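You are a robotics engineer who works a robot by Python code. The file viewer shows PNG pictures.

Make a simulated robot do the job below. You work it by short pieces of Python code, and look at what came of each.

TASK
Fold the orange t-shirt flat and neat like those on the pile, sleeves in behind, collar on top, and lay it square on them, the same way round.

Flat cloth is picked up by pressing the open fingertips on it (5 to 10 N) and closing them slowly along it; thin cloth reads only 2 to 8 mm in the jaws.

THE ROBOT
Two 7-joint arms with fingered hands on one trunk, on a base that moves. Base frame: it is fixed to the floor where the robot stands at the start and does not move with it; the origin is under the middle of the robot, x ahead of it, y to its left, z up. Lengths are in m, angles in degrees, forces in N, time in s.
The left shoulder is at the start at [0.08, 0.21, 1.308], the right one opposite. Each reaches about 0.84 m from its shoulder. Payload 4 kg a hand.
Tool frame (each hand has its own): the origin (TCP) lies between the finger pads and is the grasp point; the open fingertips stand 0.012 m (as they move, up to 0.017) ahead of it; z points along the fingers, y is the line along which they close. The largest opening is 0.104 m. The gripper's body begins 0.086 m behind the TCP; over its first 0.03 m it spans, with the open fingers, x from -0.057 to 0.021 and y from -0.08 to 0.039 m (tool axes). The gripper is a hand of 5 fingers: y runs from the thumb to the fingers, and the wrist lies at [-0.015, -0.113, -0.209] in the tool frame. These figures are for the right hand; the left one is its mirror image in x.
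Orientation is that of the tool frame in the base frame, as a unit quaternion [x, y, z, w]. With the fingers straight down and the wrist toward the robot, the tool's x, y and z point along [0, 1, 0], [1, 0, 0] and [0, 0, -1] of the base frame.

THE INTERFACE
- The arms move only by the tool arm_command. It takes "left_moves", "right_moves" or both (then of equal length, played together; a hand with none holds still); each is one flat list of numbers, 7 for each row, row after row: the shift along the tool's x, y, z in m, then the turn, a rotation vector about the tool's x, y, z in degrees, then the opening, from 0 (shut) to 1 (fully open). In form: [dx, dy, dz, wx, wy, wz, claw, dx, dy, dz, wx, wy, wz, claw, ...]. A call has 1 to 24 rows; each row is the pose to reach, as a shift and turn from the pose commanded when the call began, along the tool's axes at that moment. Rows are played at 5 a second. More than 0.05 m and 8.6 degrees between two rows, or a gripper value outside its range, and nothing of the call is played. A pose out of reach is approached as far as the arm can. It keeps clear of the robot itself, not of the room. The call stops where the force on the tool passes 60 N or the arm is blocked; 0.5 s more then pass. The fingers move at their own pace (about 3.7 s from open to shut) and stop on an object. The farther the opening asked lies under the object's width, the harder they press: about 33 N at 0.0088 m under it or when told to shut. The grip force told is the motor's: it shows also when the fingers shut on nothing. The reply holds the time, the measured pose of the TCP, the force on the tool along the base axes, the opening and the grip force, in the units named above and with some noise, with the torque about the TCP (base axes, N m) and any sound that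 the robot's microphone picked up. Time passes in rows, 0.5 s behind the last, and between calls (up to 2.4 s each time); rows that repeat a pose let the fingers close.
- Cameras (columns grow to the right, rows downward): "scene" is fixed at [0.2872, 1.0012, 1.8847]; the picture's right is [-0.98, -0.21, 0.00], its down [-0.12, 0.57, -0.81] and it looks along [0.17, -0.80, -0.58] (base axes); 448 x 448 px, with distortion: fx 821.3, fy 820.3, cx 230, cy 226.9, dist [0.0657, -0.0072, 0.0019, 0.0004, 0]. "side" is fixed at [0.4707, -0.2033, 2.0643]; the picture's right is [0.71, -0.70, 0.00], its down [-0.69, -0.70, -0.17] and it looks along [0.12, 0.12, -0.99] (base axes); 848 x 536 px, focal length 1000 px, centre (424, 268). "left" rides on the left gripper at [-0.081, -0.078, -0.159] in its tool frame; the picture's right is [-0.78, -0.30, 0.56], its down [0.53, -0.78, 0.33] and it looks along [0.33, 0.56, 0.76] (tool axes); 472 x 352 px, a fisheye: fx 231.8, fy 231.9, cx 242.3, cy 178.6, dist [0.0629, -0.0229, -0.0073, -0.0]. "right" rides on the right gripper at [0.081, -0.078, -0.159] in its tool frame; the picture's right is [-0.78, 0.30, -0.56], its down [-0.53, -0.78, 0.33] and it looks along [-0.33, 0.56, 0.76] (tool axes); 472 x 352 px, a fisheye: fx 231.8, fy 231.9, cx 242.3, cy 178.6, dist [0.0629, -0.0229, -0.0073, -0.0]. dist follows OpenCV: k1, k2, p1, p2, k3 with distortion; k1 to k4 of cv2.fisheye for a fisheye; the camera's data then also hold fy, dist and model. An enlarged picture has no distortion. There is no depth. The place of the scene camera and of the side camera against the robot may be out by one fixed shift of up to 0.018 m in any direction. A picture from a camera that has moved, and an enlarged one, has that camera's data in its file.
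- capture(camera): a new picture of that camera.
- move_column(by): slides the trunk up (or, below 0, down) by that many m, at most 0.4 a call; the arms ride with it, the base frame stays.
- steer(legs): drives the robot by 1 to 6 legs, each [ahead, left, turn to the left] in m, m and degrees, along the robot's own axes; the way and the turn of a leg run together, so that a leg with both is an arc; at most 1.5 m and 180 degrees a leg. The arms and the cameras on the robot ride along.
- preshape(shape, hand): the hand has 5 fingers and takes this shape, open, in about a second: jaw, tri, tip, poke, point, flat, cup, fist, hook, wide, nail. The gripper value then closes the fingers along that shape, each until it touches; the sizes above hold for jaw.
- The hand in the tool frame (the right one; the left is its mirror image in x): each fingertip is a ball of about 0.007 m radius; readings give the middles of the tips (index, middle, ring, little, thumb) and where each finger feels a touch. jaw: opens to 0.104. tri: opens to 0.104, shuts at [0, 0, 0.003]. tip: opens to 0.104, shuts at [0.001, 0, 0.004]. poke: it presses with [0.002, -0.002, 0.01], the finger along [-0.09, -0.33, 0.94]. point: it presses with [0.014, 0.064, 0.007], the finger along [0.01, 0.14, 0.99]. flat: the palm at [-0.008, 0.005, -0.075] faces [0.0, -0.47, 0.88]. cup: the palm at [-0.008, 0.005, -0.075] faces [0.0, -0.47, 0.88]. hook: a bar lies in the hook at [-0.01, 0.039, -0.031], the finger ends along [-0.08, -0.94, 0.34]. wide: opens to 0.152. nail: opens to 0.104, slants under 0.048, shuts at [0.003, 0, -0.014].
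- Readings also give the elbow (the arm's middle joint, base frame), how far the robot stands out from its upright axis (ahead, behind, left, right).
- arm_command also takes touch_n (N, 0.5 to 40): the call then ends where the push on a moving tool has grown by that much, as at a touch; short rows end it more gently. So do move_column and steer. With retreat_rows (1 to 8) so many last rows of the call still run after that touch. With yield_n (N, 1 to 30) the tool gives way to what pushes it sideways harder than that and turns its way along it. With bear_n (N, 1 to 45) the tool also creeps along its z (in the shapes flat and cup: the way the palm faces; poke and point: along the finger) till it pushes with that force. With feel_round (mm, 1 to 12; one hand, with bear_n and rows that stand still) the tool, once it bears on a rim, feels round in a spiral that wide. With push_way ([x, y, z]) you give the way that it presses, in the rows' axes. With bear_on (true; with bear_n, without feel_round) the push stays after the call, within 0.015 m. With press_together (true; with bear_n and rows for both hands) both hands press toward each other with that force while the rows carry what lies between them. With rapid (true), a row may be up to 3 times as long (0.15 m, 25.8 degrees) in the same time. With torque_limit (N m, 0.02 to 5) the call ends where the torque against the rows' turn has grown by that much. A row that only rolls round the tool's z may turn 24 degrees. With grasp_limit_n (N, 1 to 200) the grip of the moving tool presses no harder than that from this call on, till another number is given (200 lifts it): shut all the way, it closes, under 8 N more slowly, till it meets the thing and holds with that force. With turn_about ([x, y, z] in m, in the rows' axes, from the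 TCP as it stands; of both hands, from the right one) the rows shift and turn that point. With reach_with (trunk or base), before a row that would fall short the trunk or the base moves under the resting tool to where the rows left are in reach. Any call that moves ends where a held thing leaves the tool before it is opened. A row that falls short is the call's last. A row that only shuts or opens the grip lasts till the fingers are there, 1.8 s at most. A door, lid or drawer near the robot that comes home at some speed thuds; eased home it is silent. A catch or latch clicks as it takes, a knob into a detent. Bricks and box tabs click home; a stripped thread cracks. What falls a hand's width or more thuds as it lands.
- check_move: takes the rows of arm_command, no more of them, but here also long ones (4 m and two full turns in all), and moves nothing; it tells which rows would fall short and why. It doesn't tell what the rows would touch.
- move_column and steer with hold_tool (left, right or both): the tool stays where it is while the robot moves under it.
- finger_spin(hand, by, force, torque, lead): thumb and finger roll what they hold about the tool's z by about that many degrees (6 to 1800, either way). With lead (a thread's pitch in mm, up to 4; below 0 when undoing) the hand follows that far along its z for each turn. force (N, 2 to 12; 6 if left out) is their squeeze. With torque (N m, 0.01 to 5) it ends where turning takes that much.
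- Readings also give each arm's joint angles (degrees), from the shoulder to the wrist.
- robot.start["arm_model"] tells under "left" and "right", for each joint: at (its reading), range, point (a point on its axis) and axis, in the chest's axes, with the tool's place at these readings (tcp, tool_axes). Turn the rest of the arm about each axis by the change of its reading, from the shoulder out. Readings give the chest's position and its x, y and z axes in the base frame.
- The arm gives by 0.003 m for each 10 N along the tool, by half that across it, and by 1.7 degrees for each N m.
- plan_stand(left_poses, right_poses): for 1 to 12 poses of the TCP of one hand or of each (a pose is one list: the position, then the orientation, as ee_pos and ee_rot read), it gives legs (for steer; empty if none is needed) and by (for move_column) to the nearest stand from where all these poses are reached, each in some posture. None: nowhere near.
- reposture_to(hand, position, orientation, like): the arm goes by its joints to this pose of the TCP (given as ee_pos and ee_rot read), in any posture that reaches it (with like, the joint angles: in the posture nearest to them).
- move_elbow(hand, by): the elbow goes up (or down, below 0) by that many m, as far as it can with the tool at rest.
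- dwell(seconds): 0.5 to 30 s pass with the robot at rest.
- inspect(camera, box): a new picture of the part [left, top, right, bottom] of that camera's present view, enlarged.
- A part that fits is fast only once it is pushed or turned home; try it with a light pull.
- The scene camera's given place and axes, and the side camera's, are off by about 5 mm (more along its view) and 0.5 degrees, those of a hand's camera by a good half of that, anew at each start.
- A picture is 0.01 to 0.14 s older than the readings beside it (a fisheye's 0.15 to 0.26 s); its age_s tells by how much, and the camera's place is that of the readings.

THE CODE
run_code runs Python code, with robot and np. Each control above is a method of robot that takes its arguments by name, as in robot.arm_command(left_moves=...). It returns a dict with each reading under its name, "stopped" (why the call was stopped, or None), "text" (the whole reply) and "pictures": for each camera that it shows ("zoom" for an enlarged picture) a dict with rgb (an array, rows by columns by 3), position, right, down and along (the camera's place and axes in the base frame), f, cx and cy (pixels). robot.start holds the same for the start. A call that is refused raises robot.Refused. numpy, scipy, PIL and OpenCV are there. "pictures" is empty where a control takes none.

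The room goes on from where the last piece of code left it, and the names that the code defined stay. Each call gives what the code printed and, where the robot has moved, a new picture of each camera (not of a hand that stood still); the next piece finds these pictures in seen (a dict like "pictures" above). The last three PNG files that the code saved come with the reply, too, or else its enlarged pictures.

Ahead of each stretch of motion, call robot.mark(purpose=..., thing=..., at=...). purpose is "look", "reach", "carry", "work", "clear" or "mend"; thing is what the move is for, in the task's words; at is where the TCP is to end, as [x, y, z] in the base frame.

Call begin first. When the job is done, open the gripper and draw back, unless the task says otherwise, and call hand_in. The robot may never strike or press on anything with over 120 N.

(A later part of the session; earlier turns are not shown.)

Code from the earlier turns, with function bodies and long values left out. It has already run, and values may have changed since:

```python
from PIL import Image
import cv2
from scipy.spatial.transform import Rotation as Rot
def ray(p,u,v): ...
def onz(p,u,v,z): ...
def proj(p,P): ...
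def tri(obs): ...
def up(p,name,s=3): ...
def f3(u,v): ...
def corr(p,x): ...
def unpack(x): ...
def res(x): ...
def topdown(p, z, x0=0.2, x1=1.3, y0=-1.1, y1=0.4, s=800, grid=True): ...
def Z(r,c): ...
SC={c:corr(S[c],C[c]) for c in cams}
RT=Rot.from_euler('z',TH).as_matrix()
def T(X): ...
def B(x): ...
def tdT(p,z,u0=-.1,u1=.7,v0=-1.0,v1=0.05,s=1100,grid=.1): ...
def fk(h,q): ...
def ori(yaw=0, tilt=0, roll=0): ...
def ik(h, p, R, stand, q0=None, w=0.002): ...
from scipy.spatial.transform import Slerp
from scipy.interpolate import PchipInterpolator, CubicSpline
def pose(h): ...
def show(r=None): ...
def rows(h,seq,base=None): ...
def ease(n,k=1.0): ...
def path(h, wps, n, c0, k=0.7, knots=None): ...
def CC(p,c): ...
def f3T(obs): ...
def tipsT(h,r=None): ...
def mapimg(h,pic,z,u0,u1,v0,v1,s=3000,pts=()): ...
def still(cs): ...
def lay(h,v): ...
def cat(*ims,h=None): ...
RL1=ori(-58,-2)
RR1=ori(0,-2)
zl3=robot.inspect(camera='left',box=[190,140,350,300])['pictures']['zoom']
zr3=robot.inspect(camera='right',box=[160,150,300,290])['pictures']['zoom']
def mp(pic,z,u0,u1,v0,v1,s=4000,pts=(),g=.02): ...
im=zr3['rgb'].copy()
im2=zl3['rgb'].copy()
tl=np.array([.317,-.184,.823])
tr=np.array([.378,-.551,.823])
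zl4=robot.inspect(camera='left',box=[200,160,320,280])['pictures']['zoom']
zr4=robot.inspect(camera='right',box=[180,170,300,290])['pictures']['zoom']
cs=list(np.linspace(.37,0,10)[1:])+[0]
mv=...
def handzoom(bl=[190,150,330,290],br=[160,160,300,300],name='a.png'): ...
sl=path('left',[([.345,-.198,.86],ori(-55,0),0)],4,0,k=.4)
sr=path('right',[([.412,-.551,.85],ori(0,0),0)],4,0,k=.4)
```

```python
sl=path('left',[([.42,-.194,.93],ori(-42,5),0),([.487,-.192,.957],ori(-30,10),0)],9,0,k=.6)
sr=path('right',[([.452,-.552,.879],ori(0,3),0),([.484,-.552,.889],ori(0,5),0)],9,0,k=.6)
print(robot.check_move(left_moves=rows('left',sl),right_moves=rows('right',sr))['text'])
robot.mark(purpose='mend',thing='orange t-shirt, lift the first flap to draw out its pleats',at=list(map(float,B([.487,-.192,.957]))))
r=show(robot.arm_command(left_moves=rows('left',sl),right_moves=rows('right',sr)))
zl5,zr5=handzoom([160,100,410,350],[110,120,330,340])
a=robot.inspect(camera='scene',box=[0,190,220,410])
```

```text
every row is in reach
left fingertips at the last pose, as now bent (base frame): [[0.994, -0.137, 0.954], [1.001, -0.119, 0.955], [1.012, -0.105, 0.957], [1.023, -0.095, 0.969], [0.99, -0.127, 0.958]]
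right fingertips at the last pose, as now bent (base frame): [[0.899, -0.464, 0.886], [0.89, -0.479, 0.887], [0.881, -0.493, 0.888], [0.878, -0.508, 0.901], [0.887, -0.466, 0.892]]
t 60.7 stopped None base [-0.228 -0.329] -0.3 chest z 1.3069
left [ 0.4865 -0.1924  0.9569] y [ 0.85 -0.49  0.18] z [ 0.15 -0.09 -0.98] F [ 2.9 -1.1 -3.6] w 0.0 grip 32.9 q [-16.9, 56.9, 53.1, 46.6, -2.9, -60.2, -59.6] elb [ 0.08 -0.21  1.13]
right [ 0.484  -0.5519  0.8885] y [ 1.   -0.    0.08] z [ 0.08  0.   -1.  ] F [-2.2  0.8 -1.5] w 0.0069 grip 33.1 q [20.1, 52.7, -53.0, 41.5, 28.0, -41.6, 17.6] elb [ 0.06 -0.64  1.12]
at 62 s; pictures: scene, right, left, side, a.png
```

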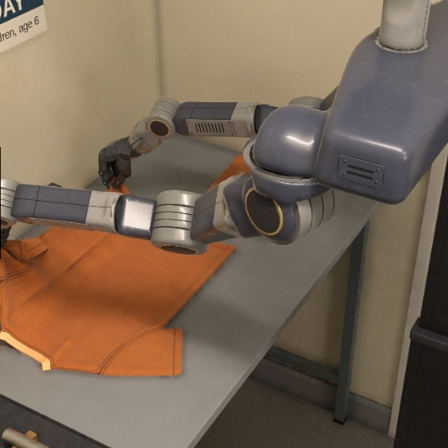

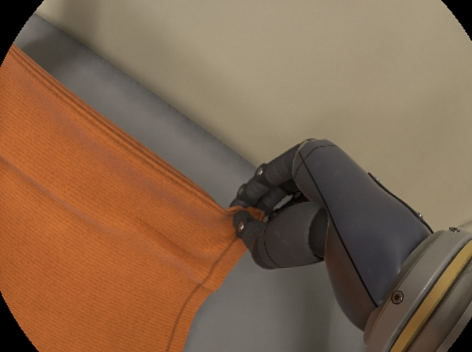

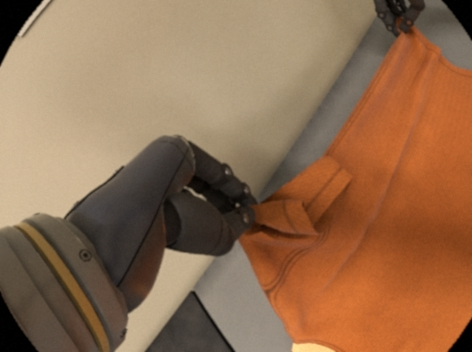

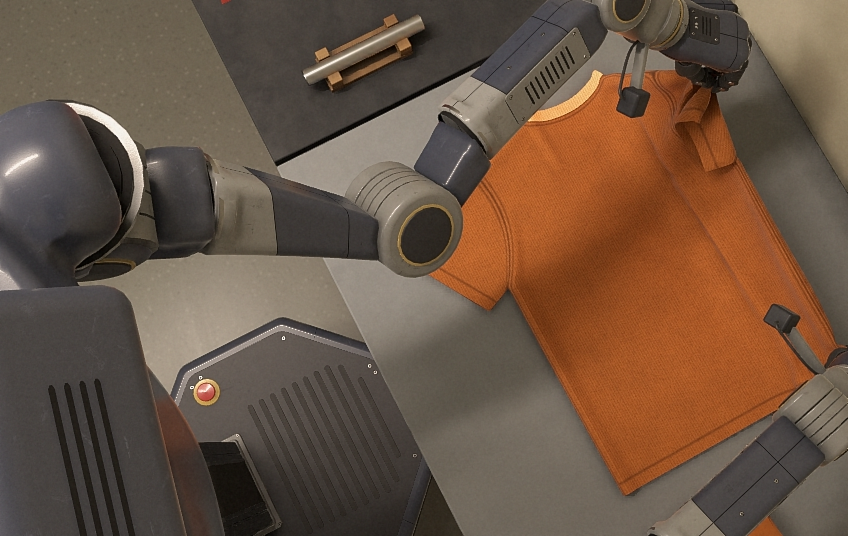

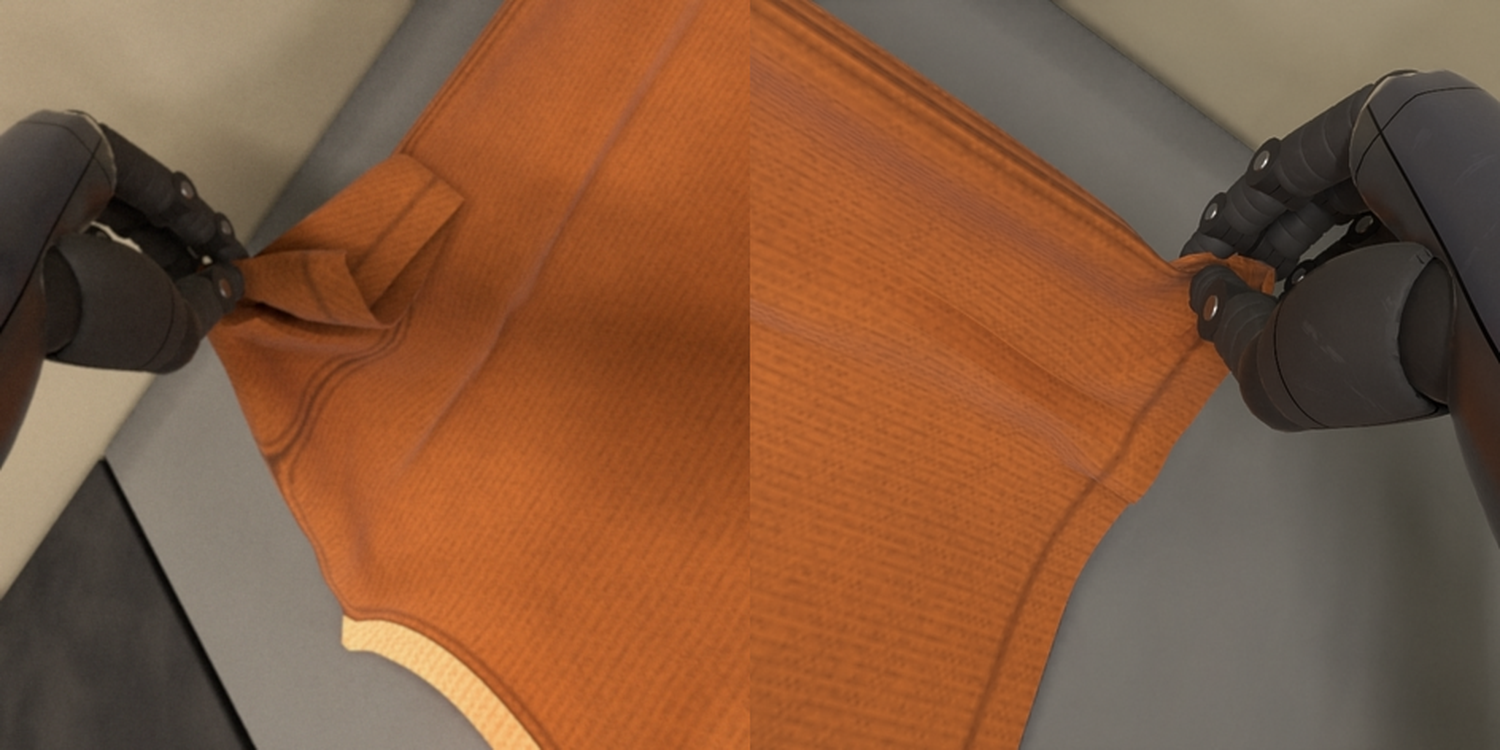

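```python
print('near seam',T(onz(SC['side'],626,495,.80)).round(4),T(onz(SC['side'],511,289,.80)).round(4))
def arc(c,a,r_,v):return [c[0]+r_*np.cos(np.radians(a)),v,c[1]+r_*np.sin(np.radians(a))]
c=(.474,.803)
wl=[(arc(c,105,.158,-.193),ori(-38,5),0),(arc(c,137,.150,-.196),ori(-50,2),0),(arc(c,161,.140,-.199),ori(-57,0),0),([.349,-.200,.826],ori(-58,0),0)]
wr=[(arc(c,105,.093,-.552),ori(0,6),0),(arc(c,132,.086,-.552),ori(0,10),0),(arc(c,152,.073,-.552),ori(0,14),0),([.415,-.552,.825],ori(0,15),0)]
kn=[0,.23,.57,.84,1]
sl=path('left',wl,13,0,k=.5,knots=kn);sr=path('right',wr,13,0,k=.5,knots=kn)
print(robot.check_move(left_moves=rows('left',sl),right_moves=rows('right',sr))['text'])
robot.mark(purpose='mend',thing='orange t-shirt, lay the first flap on the true fold line',at=list(map(float,B([.349,-.2,.826]))))
r=show(robot.arm_command(left_moves=rows('left',sl),right_moves=rows('right',sr)))
zl5,zr5=handzoom([150,90,390,330],[100,100,320,320])
sd=robot.capture(camera='side')['pictures']['side']
Image.fromarray(tdT(CC(sd,'side'),.803,0,.55,-.65,0,1600,.05)).save('b.png')
```

```text
near seam [ 0.2    -0.5806  0.8   ] [ 0.1952 -0.2874  0.8   ]
every row is in reach
left fingertips at the last pose, as now bent (base frame): [[0.853, -0.103, 0.821], [0.868, -0.091, 0.824], [0.884, -0.084, 0.826], [0.899, -0.082, 0.838], [0.854, -0.093, 0.827]]
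right fingertips at the last pose, as now bent (base frame): [[0.834, -0.444, 0.824], [0.824, -0.459, 0.825], [0.816, -0.473, 0.825], [0.81, -0.487, 0.838], [0.821, -0.445, 0.828]]
t 68.4 stopped None base [-0.228 -0.329] -0.3 chest z 1.3073
left [ 0.3486 -0.1996  0.8268] y [ 0.53 -0.85 -0.  ] z [-0.  0. -1.] F [ 1.  -2.2  0. ] w 0.0 grip 32.7 q [-20.0, 40.5, 53.3, 51.5, 5.6, -74.5, -85.4] elb [ 0.02 -0.2   1.07]
right [ 0.4158 -0.5515  0.8247] y [ 0.97 -0.    0.26] z [ 0.26  0.   -0.97] F [-1.6  1.  -1.1] w 0.0069 grip 33.1 q [33.8, 31.5, -57.2, 57.8, 5.1, -27.6, 27.3] elb [-0.04 -0.64  1.05]
at 68 s; pictures: scene, right, left, side, a.png, b.png
```

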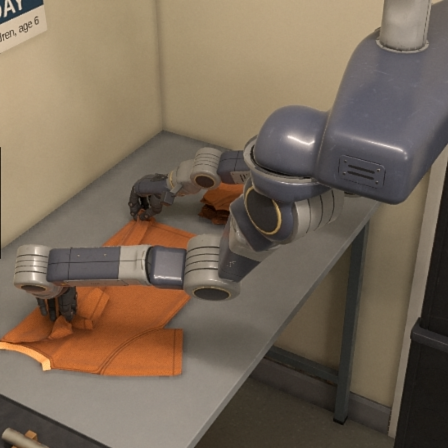

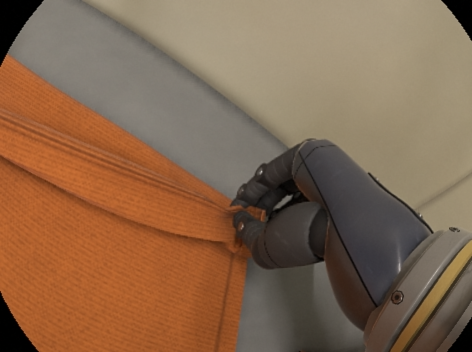

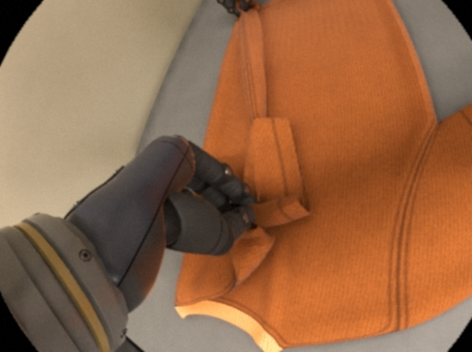

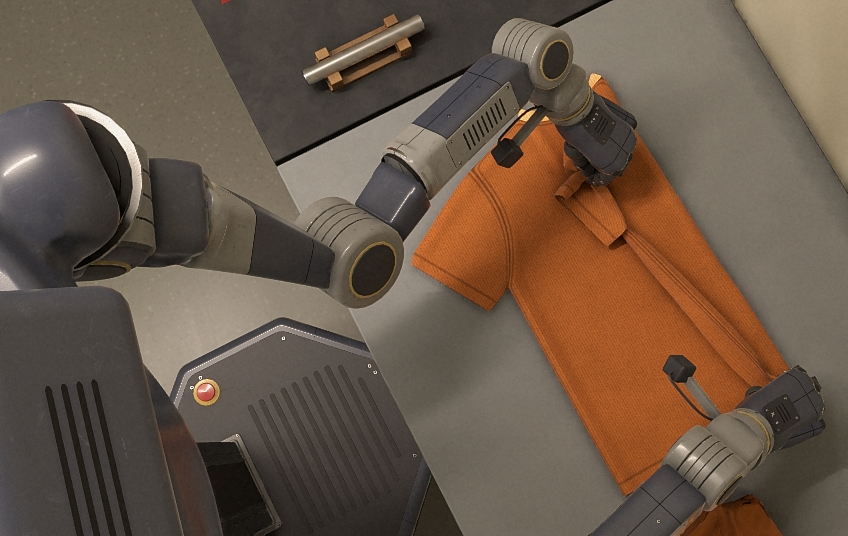

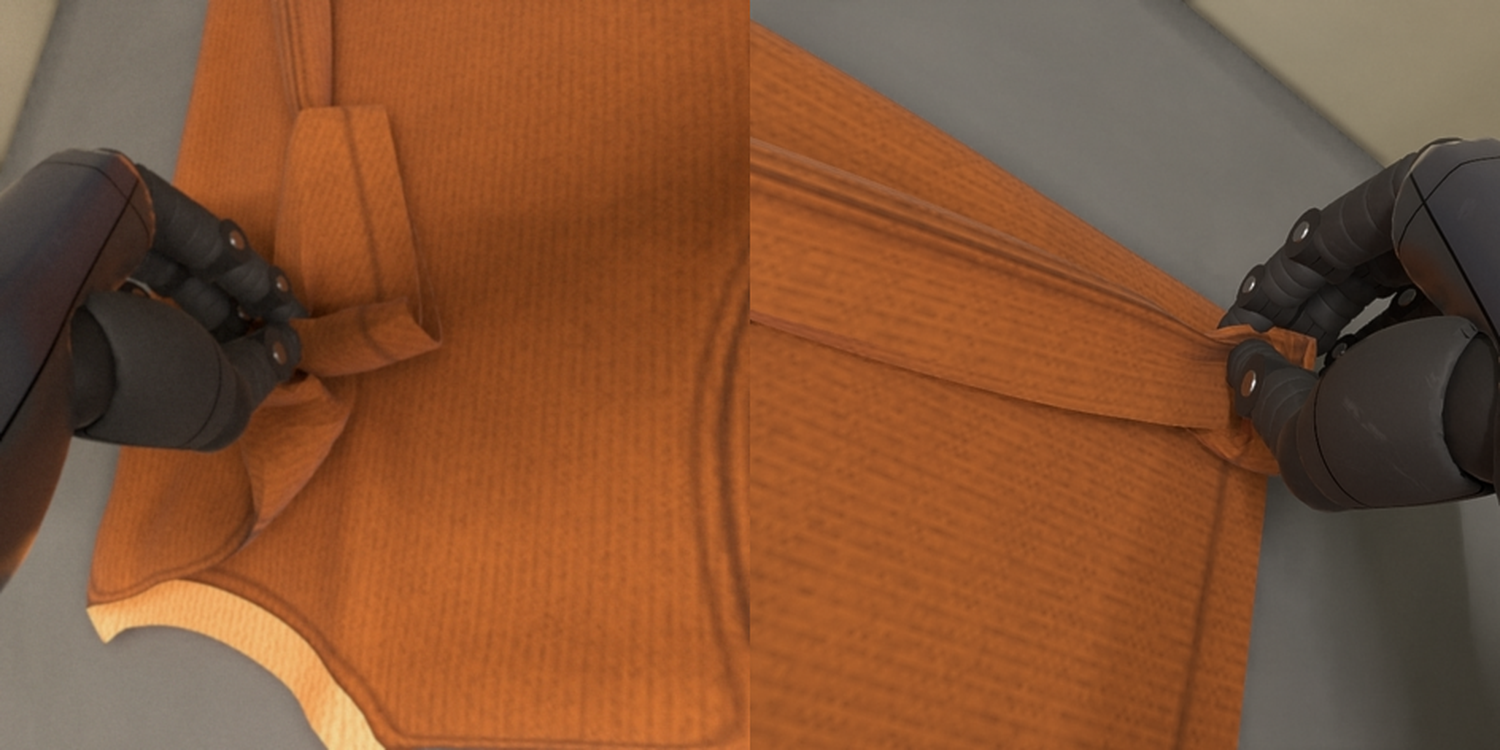

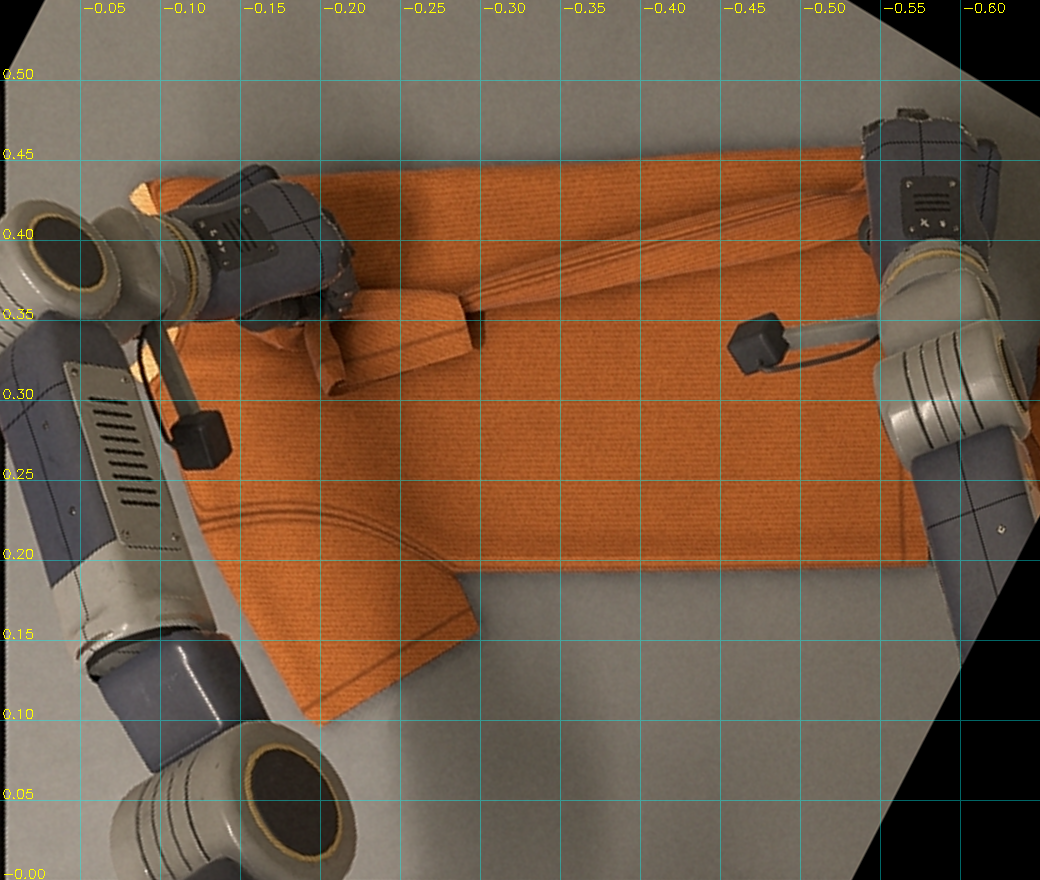

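```python
wl=[([.42,-.195,.90],ori(-44,5),0),([.505,-.191,.945],ori(-28,14),0)]
wr=[([.452,-.553,.862],ori(0,10),0),([.505,-.553,.886],ori(0,8),0)]
sl=path('left',wl,9,0,k=.6,knots=[0,.52,1]);sr=path('right',wr,9,0,k=.6,knots=[0,.52,1])
print(robot.check_move(left_moves=rows('left',sl),right_moves=rows('right',sr))['text'])
robot.mark(purpose='mend',thing='orange t-shirt, raise the first flap again',at=list(map(float,B([.505,-.191,.945]))))
r=show(robot.arm_command(left_moves=rows('left',sl),right_moves=rows('right',sr)))
zl5,zr5=handzoom([160,100,410,350],[110,120,330,340])
sd=robot.capture(camera='side')['pictures']['side']
Image.fromarray(tdT(CC(sd,'side'),.803,0,.55,-.65,0,1600,.05)).save('b.png')
```

```text
every row is in reach
left fingertips at the last pose, as now bent (base frame): [[1.012, -0.142, 0.943], [1.019, -0.124, 0.944], [1.029, -0.11, 0.945], [1.039, -0.099, 0.957], [1.008, -0.133, 0.947]]
right fingertips at the last pose, as now bent (base frame): [[0.918, -0.471, 0.884], [0.909, -0.486, 0.886], [0.9, -0.5, 0.886], [0.896, -0.515, 0.899], [0.906, -0.473, 0.89]]
t 70.9 stopped None base [-0.228 -0.329] -0.3 chest z 1.3073
left [ 0.5048 -0.1925  0.9455] y [ 0.85 -0.46  0.24] z [ 0.22 -0.12 -0.97] F [ 2.7 -1.8 -3.5] w 0.0 grip 32.8 q [-15.0, 57.2, 55.0, 41.3, 0.6, -53.3, -63.1] elb [ 0.08 -0.2   1.14]
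right [ 0.5046 -0.5535  0.8862] y [0.99 0.   0.14] z [ 0.14 -0.   -0.99] F [-0.3  0.1 -0.5] w 0.0067 grip 33.3 q [18.2, 54.6, -55.1, 35.6, 29.3, -34.3, 18.6] elb [ 0.07 -0.63  1.12]
at 71 s; pictures: scene, right, left, side, a.png, b.png
```

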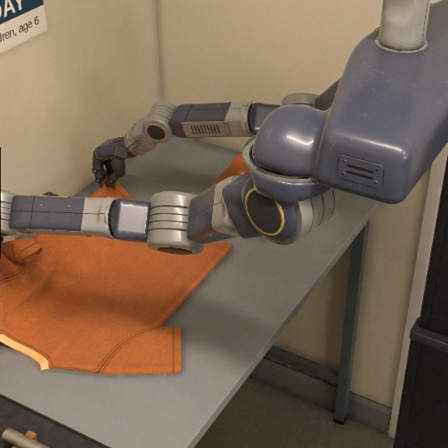

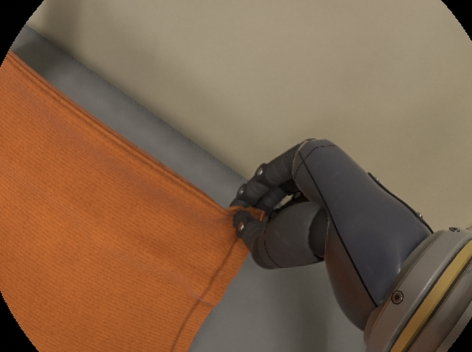

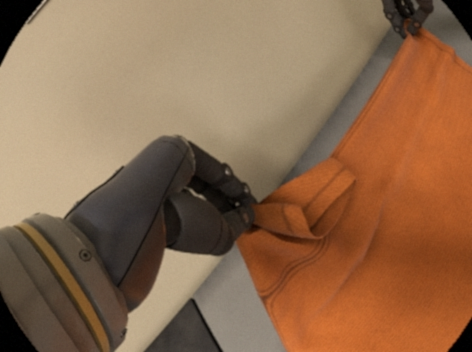

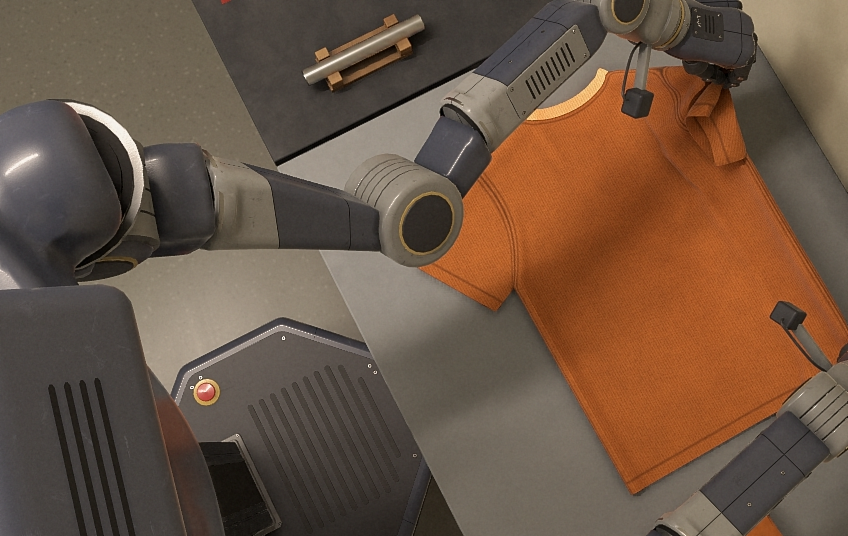

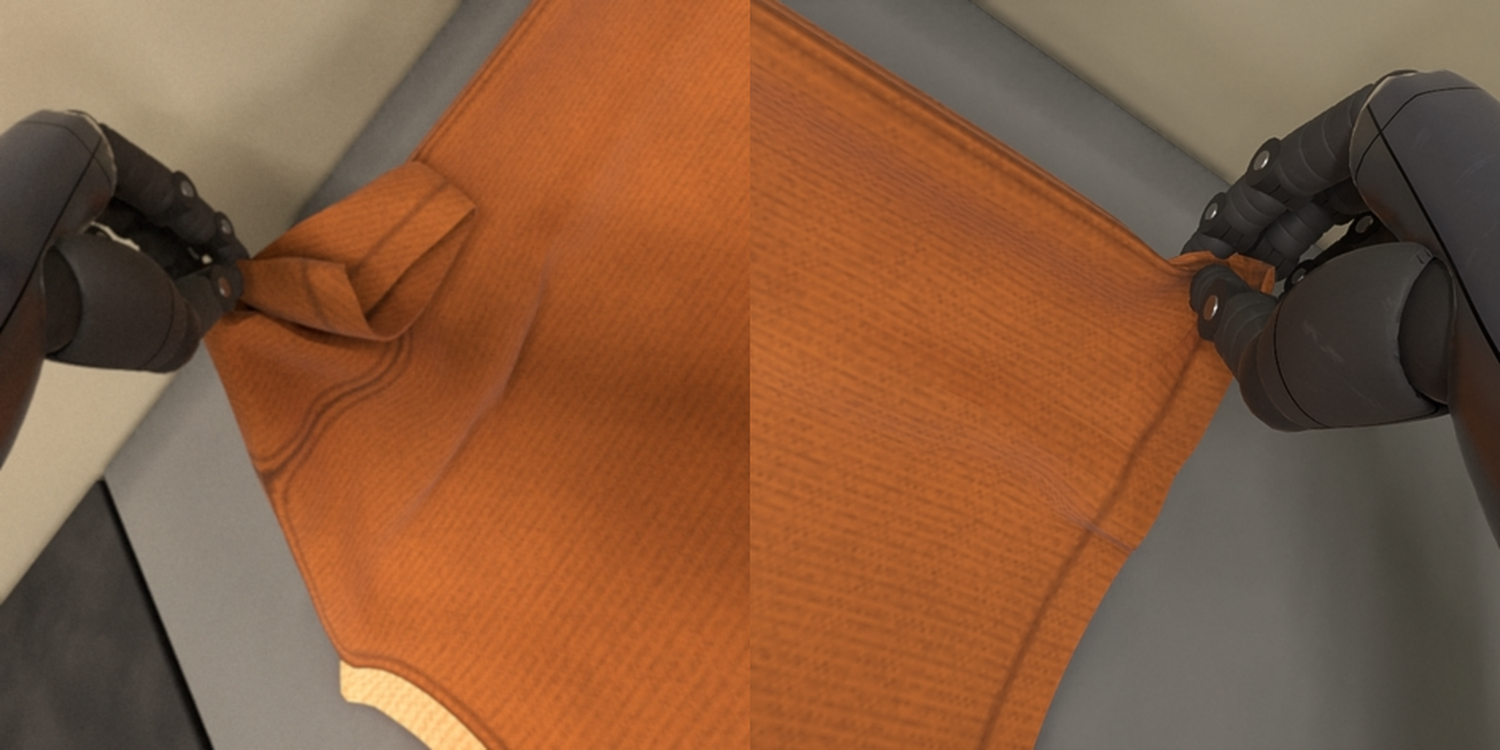

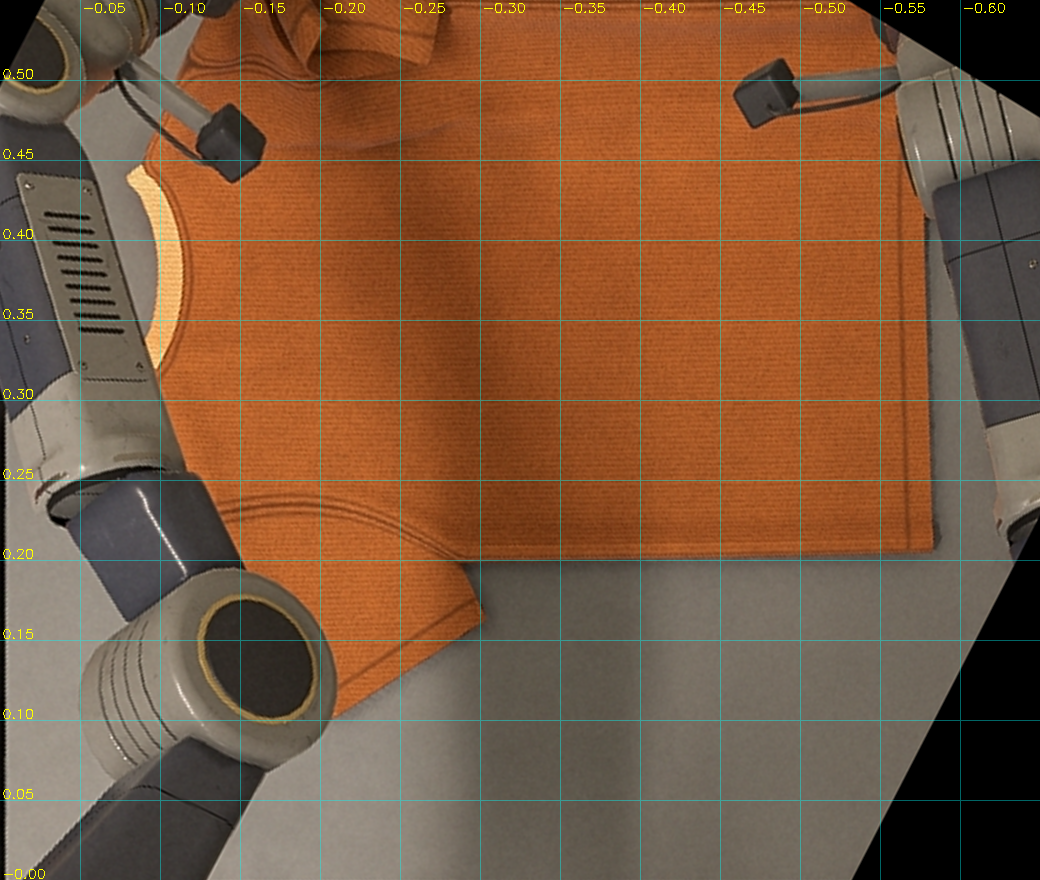

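```python
def onv(p,u,v,vv):
    o,d=ray(p,u,v);o=T(o);d=d@RT;return o+d*(vv-o[1])/d[1]
k=472/750
pts=[(1195,345),(1172,395),(1148,440),(1125,478),(1100,512),(1088,535),(1062,575),(1035,620),(1010,675),(985,745)]
for vv in(-.562,-.566):
    Q=np.array([onv(zr5,(x-750)*k,y*k,vv) for x,y in pts]);s=np.r_[0,np.cumsum(np.linalg.norm(np.diff(Q,axis=0),axis=1))]
    print(vv);print(np.c_[Q[:,[0,2]],s].round(4))
print(tipsT('right').round(4))
zs_=CC(robot.inspect(camera='side',box=[640,40,780,180])['pictures']['zoom'],'side')
zl_=robot.inspect(camera='left',box=[230,140,380,300])['pictures']['zoom']
Image.fromarray(cat(zs_['rgb'],zl_['rgb'])).save('a.png')
```

```text
-0.562
[[0.4958 0.8718 0.    ]
 [0.4802 0.8657 0.0167]
 [0.4673 0.8584 0.0315]
 [0.457  0.8507 0.0444]
 [0.4481 0.841  0.0576]
 [0.4419 0.8378 0.0646]
 [0.4315 0.8288 0.0784]
 [0.4199 0.8203 0.0927]
 [0.4065 0.816  0.1068]
 [0.3913 0.8154 0.122 ]]
-0.566
[[0.4998 0.8647 0.    ]
 [0.4836 0.8583 0.0175]
 [0.4701 0.8507 0.0329]
 [0.4593 0.8427 0.0464]
 [0.45   0.8326 0.0601]
 [0.4436 0.8292 0.0674]
 [0.4326 0.8198 0.0819]
 [0.4205 0.811  0.0968]
 [0.4066 0.8064 0.1115]
 [0.3907 0.8059 0.1274]]
[[ 0.5183 -0.5472  0.8852]
 [ 0.5131 -0.5642  0.8854]
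 [ 0.5093 -0.5806  0.8856]
 [ 0.5096 -0.5959  0.8989]
 [ 0.5072 -0.5527  0.8897]]
at 71 s; pictures: a.png
```

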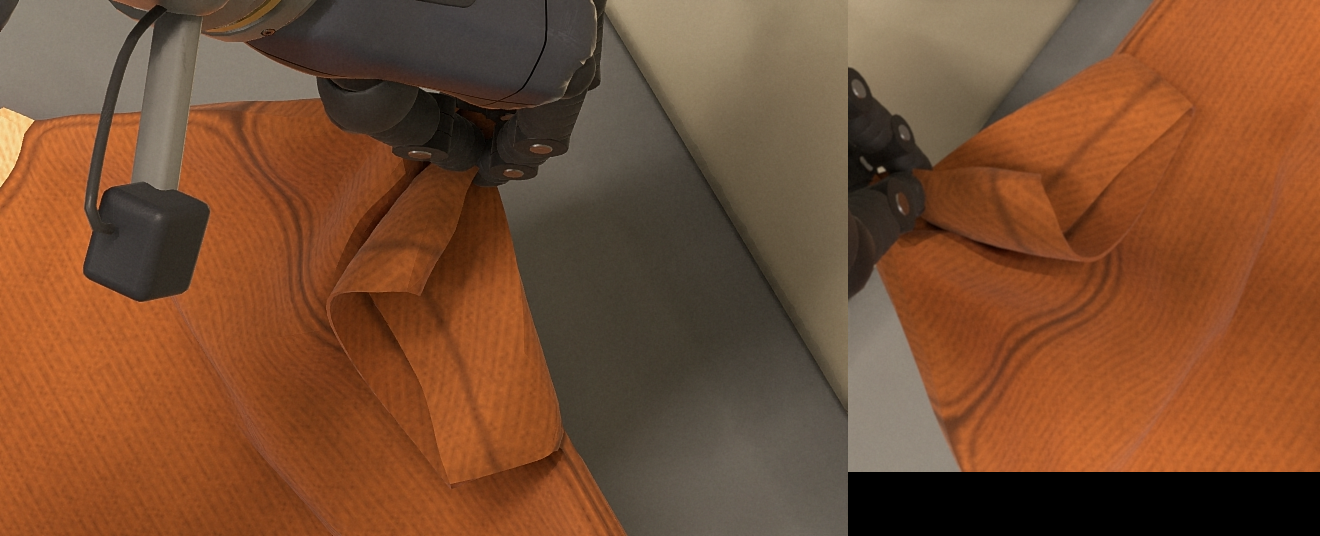

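```python
def lean(R,a):return Rot.from_euler('y',-a,degrees=True).as_matrix()@R   # a>0: fingers point away from the robot
wl=[([.485,-.192,.918],ori(-35,10),0),([.44,-.195,.884],ori(-47,5),0),([.395,-.198,.852],lean(ori(-56,0),-5),0),([.360,-.200,.827],lean(ori(-58,0),-5),0)]
wr=[([.495,-.553,.862],ori(0,12),0),([.462,-.553,.835],ori(0,18),0),([.444,-.553,.825],ori(0,20),0),([.438,-.553,.823],ori(0,20),0)]
kn=[0,.2,.48,.77,1]
sl=path('left',wl,13,0,k=.5,knots=kn);sr=path('right',wr,13,0,k=.5,knots=kn)
print(robot.check_move(left_moves=rows('left',sl),right_moves=rows('right',sr))['text'])
robot.mark(purpose='mend',thing='orange t-shirt, lay the first flap on the true fold line',at=list(map(float,B([.36,-.2,.827]))))
r=show(robot.arm_command(left_moves=rows('left',sl),right_moves=rows('right',sr)))
zl5,zr5=handzoom([150,90,390,330],[100,100,320,320])
def sidemap(name='b.png',u0=0,u1=.55,v0=-.65,v1=0,z=.803,s=1600):
    sd=robot.capture(camera='side')['pictures']['side']
    Image.fromarray(tdT(CC(sd,'side'),z,u0,u1,v0,v1,s,.05)).save(name)
sidemap()
```

```text
every row is in reach
left fingertips at the last pose, as now bent (base frame): [[0.863, -0.106, 0.822], [0.879, -0.093, 0.824], [0.895, -0.087, 0.824], [0.911, -0.085, 0.835], [0.865, -0.097, 0.828]]
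right fingertips at the last pose, as now bent (base frame): [[0.855, -0.451, 0.824], [0.845, -0.466, 0.825], [0.837, -0.48, 0.824], [0.83, -0.494, 0.837], [0.842, -0.453, 0.827]]
t 74.5 stopped None base [-0.228 -0.329] -0.3 chest z 1.3075
left [ 0.3601 -0.1999  0.8264] y [ 0.53 -0.85 -0.05] z [-0.09  0.   -1.  ] F [3.3 0.5 0.3] w 0.0 grip 32.7 q [-14.8, 46.2, 51.4, 41.6, 0.1, -74.3, -82.2] elb [ 0.05 -0.19  1.09]
right [ 0.4383 -0.5521  0.8237] y [ 0.94 -0.    0.34] z [ 0.34  0.   -0.94] F [-0.3 -0.1  0.5] w 0.0067 grip 33.2 q [29.6, 32.6, -54.0, 51.8, -1.7, -20.1, 33.6] elb [-0.03 -0.63  1.05]
at 75 s; pictures: scene, right, left, side, a.png, b.png
```

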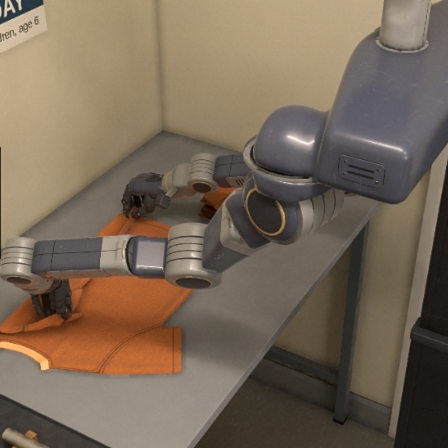

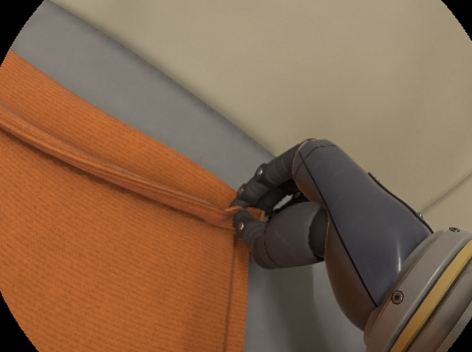

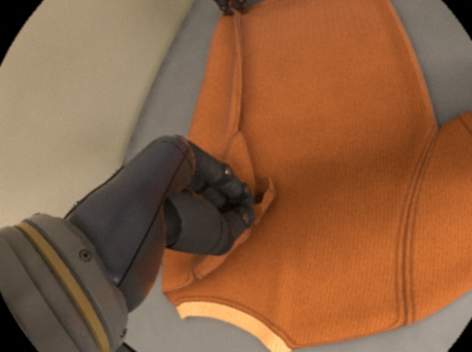

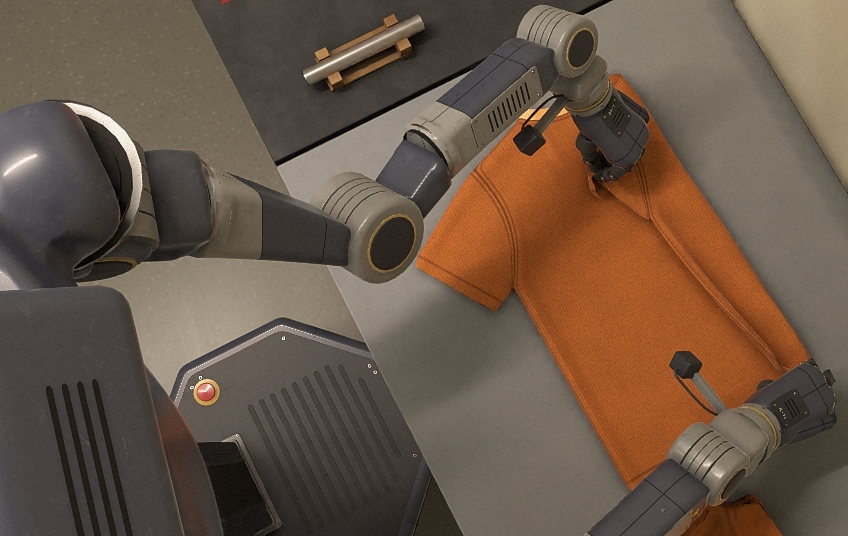

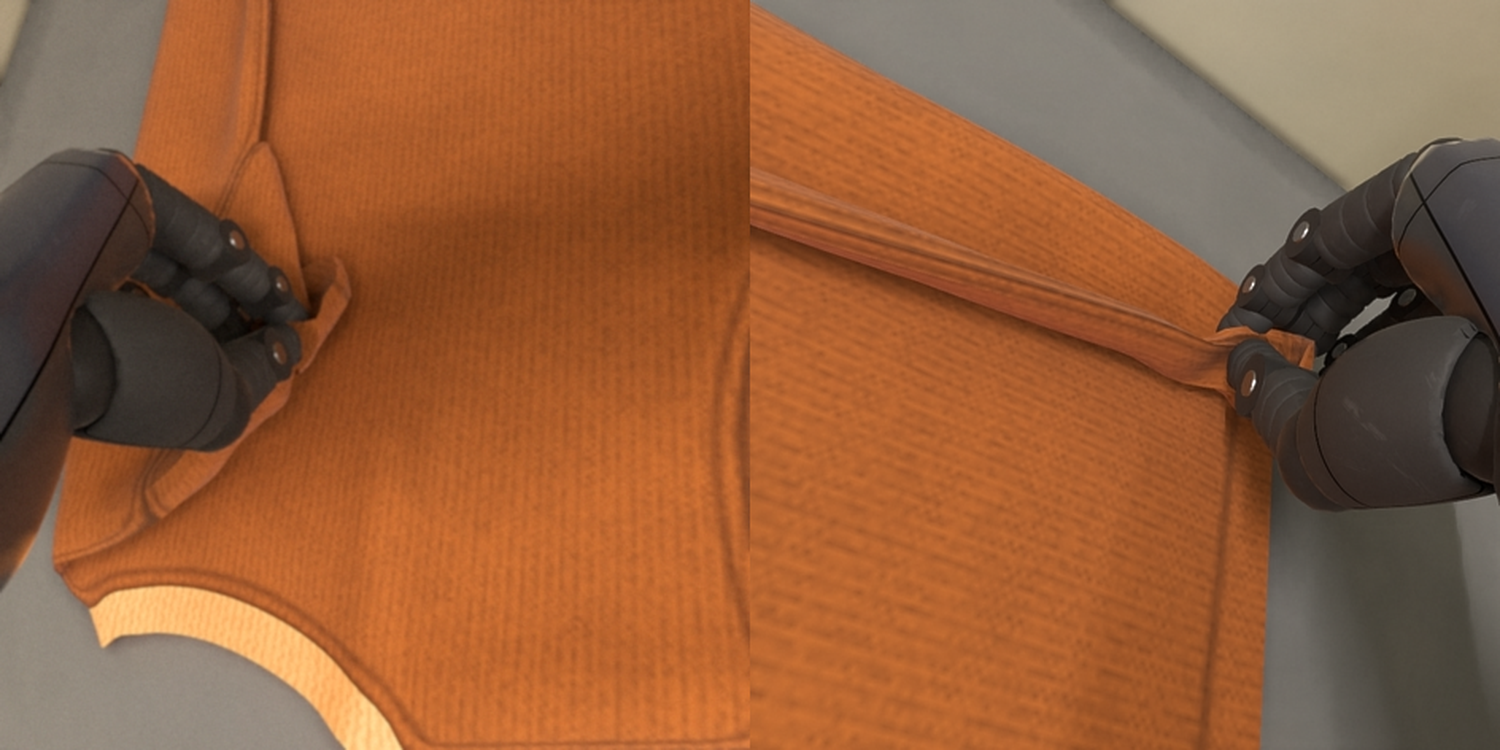

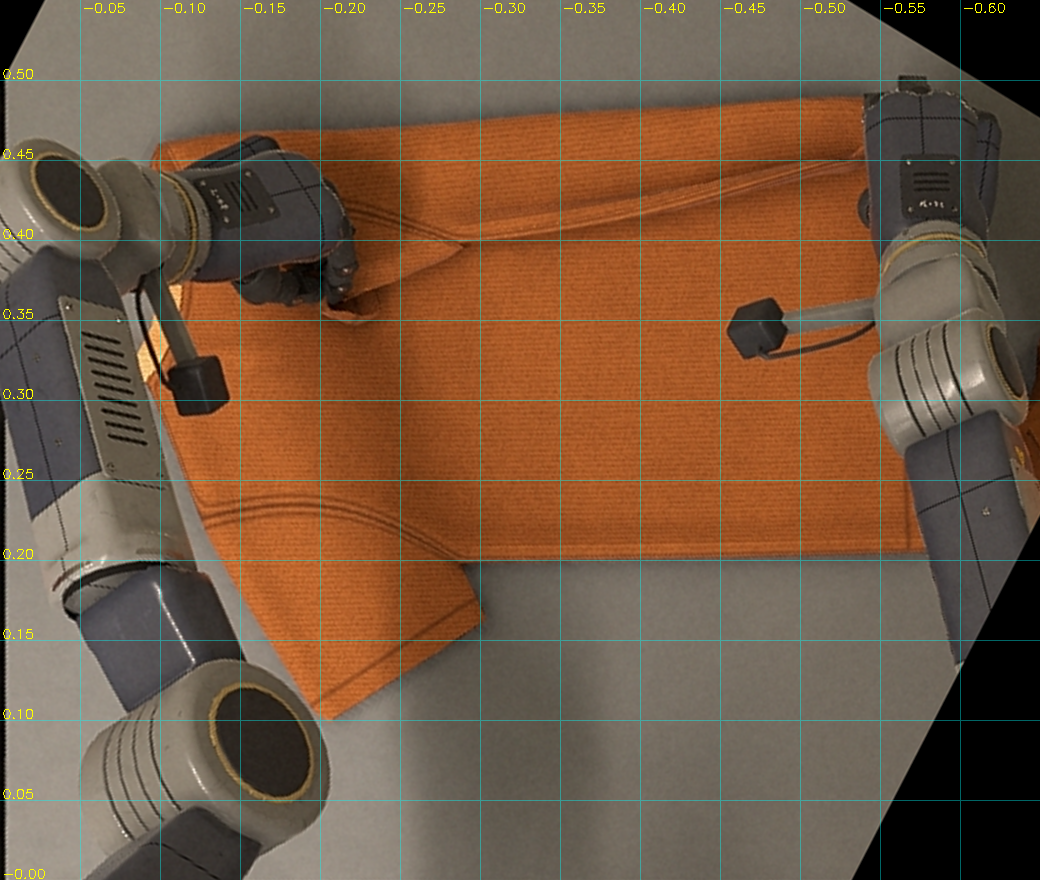

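```python
wl=[([.425,-.201,.885],ori(-50,5),0),([.492,-.205,.930],ori(-36,10),0)]
s1=path('left',wl,7,0,k=.7,knots=[0,.52,1])
def path_from(p0,R0,c0,wps,n,k=.7,knots=None):
    Pp=np.array([p0]+[w[0] for w in wps]);Rs=Rot.from_matrix([R0]+[w[1] for w in wps]);cs=[c0]+[w[2] for w in wps]
    if knots is None:
        d=np.r_[0,np.cumsum(np.linalg.norm(np.diff(Pp,axis=0),axis=1)+1e-4)];knots=d/d[-1]
    s=np.clip(ease(n,k),0,1);f=PchipInterpolator(knots,Pp);sl=Slerp(knots,Rs)
    return [(f(x),sl(x).as_matrix(),np.interp(x,knots,cs)) for x in s]
s2=path_from(s1[-1][0],s1[-1][1],0,[([.448,-.200,.890],ori(-48,4),0),([.402,-.197,.863],lean(ori(-56,0),-5),0),([.386,-.197,.846],lean(ori(-58,0),-6),0),([.386,-.198,.827],lean(ori(-58,0),-3),0)],11,k=.6)
print(robot.check_move(left_moves=rows('left',s1+s2))['text'])
robot.mark(purpose='mend',thing='orange t-shirt, lay the first sleeve flat',at=list(map(float,B([.386,-.198,.827]))))
r=show(robot.arm_command(left_moves=rows('left',s1+s2)))
zl5,zr5=handzoom([150,90,390,330],[100,100,320,320])
sidemap()
```

```text
every row is in reach
left fingertips at the last pose, as now bent (base frame): [[0.889, -0.112, 0.822], [0.904, -0.099, 0.825], [0.92, -0.093, 0.826], [0.936, -0.091, 0.837], [0.891, -0.103, 0.828]]
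t 78.8 stopped None base [-0.228 -0.329] -0.3 chest z 1.3068
left [ 0.3864 -0.198   0.8271] y [ 0.53 -0.85 -0.02] z [-0.05 -0.   -1.  ] F [2.9 0.1 0.2] w 0.0 grip 33.2 q [-10.9, 50.5, 52.0, 33.3, -1.8, -69.7, -84.9] elb [ 0.07 -0.18  1.11]
right [ 0.4383 -0.5521  0.8235] y [ 0.94 -0.    0.34] z [ 0.34  0.   -0.94] F [-0.2  0.2  0.4] w 0.0067 grip 32.3 q [29.7, 32.6, -54.1, 52.0, -1.6, -20.2, 33.5] elb [-0.03 -0.63  1.05]
at 79 s; pictures: scene, left, side, a.png, b.png
```

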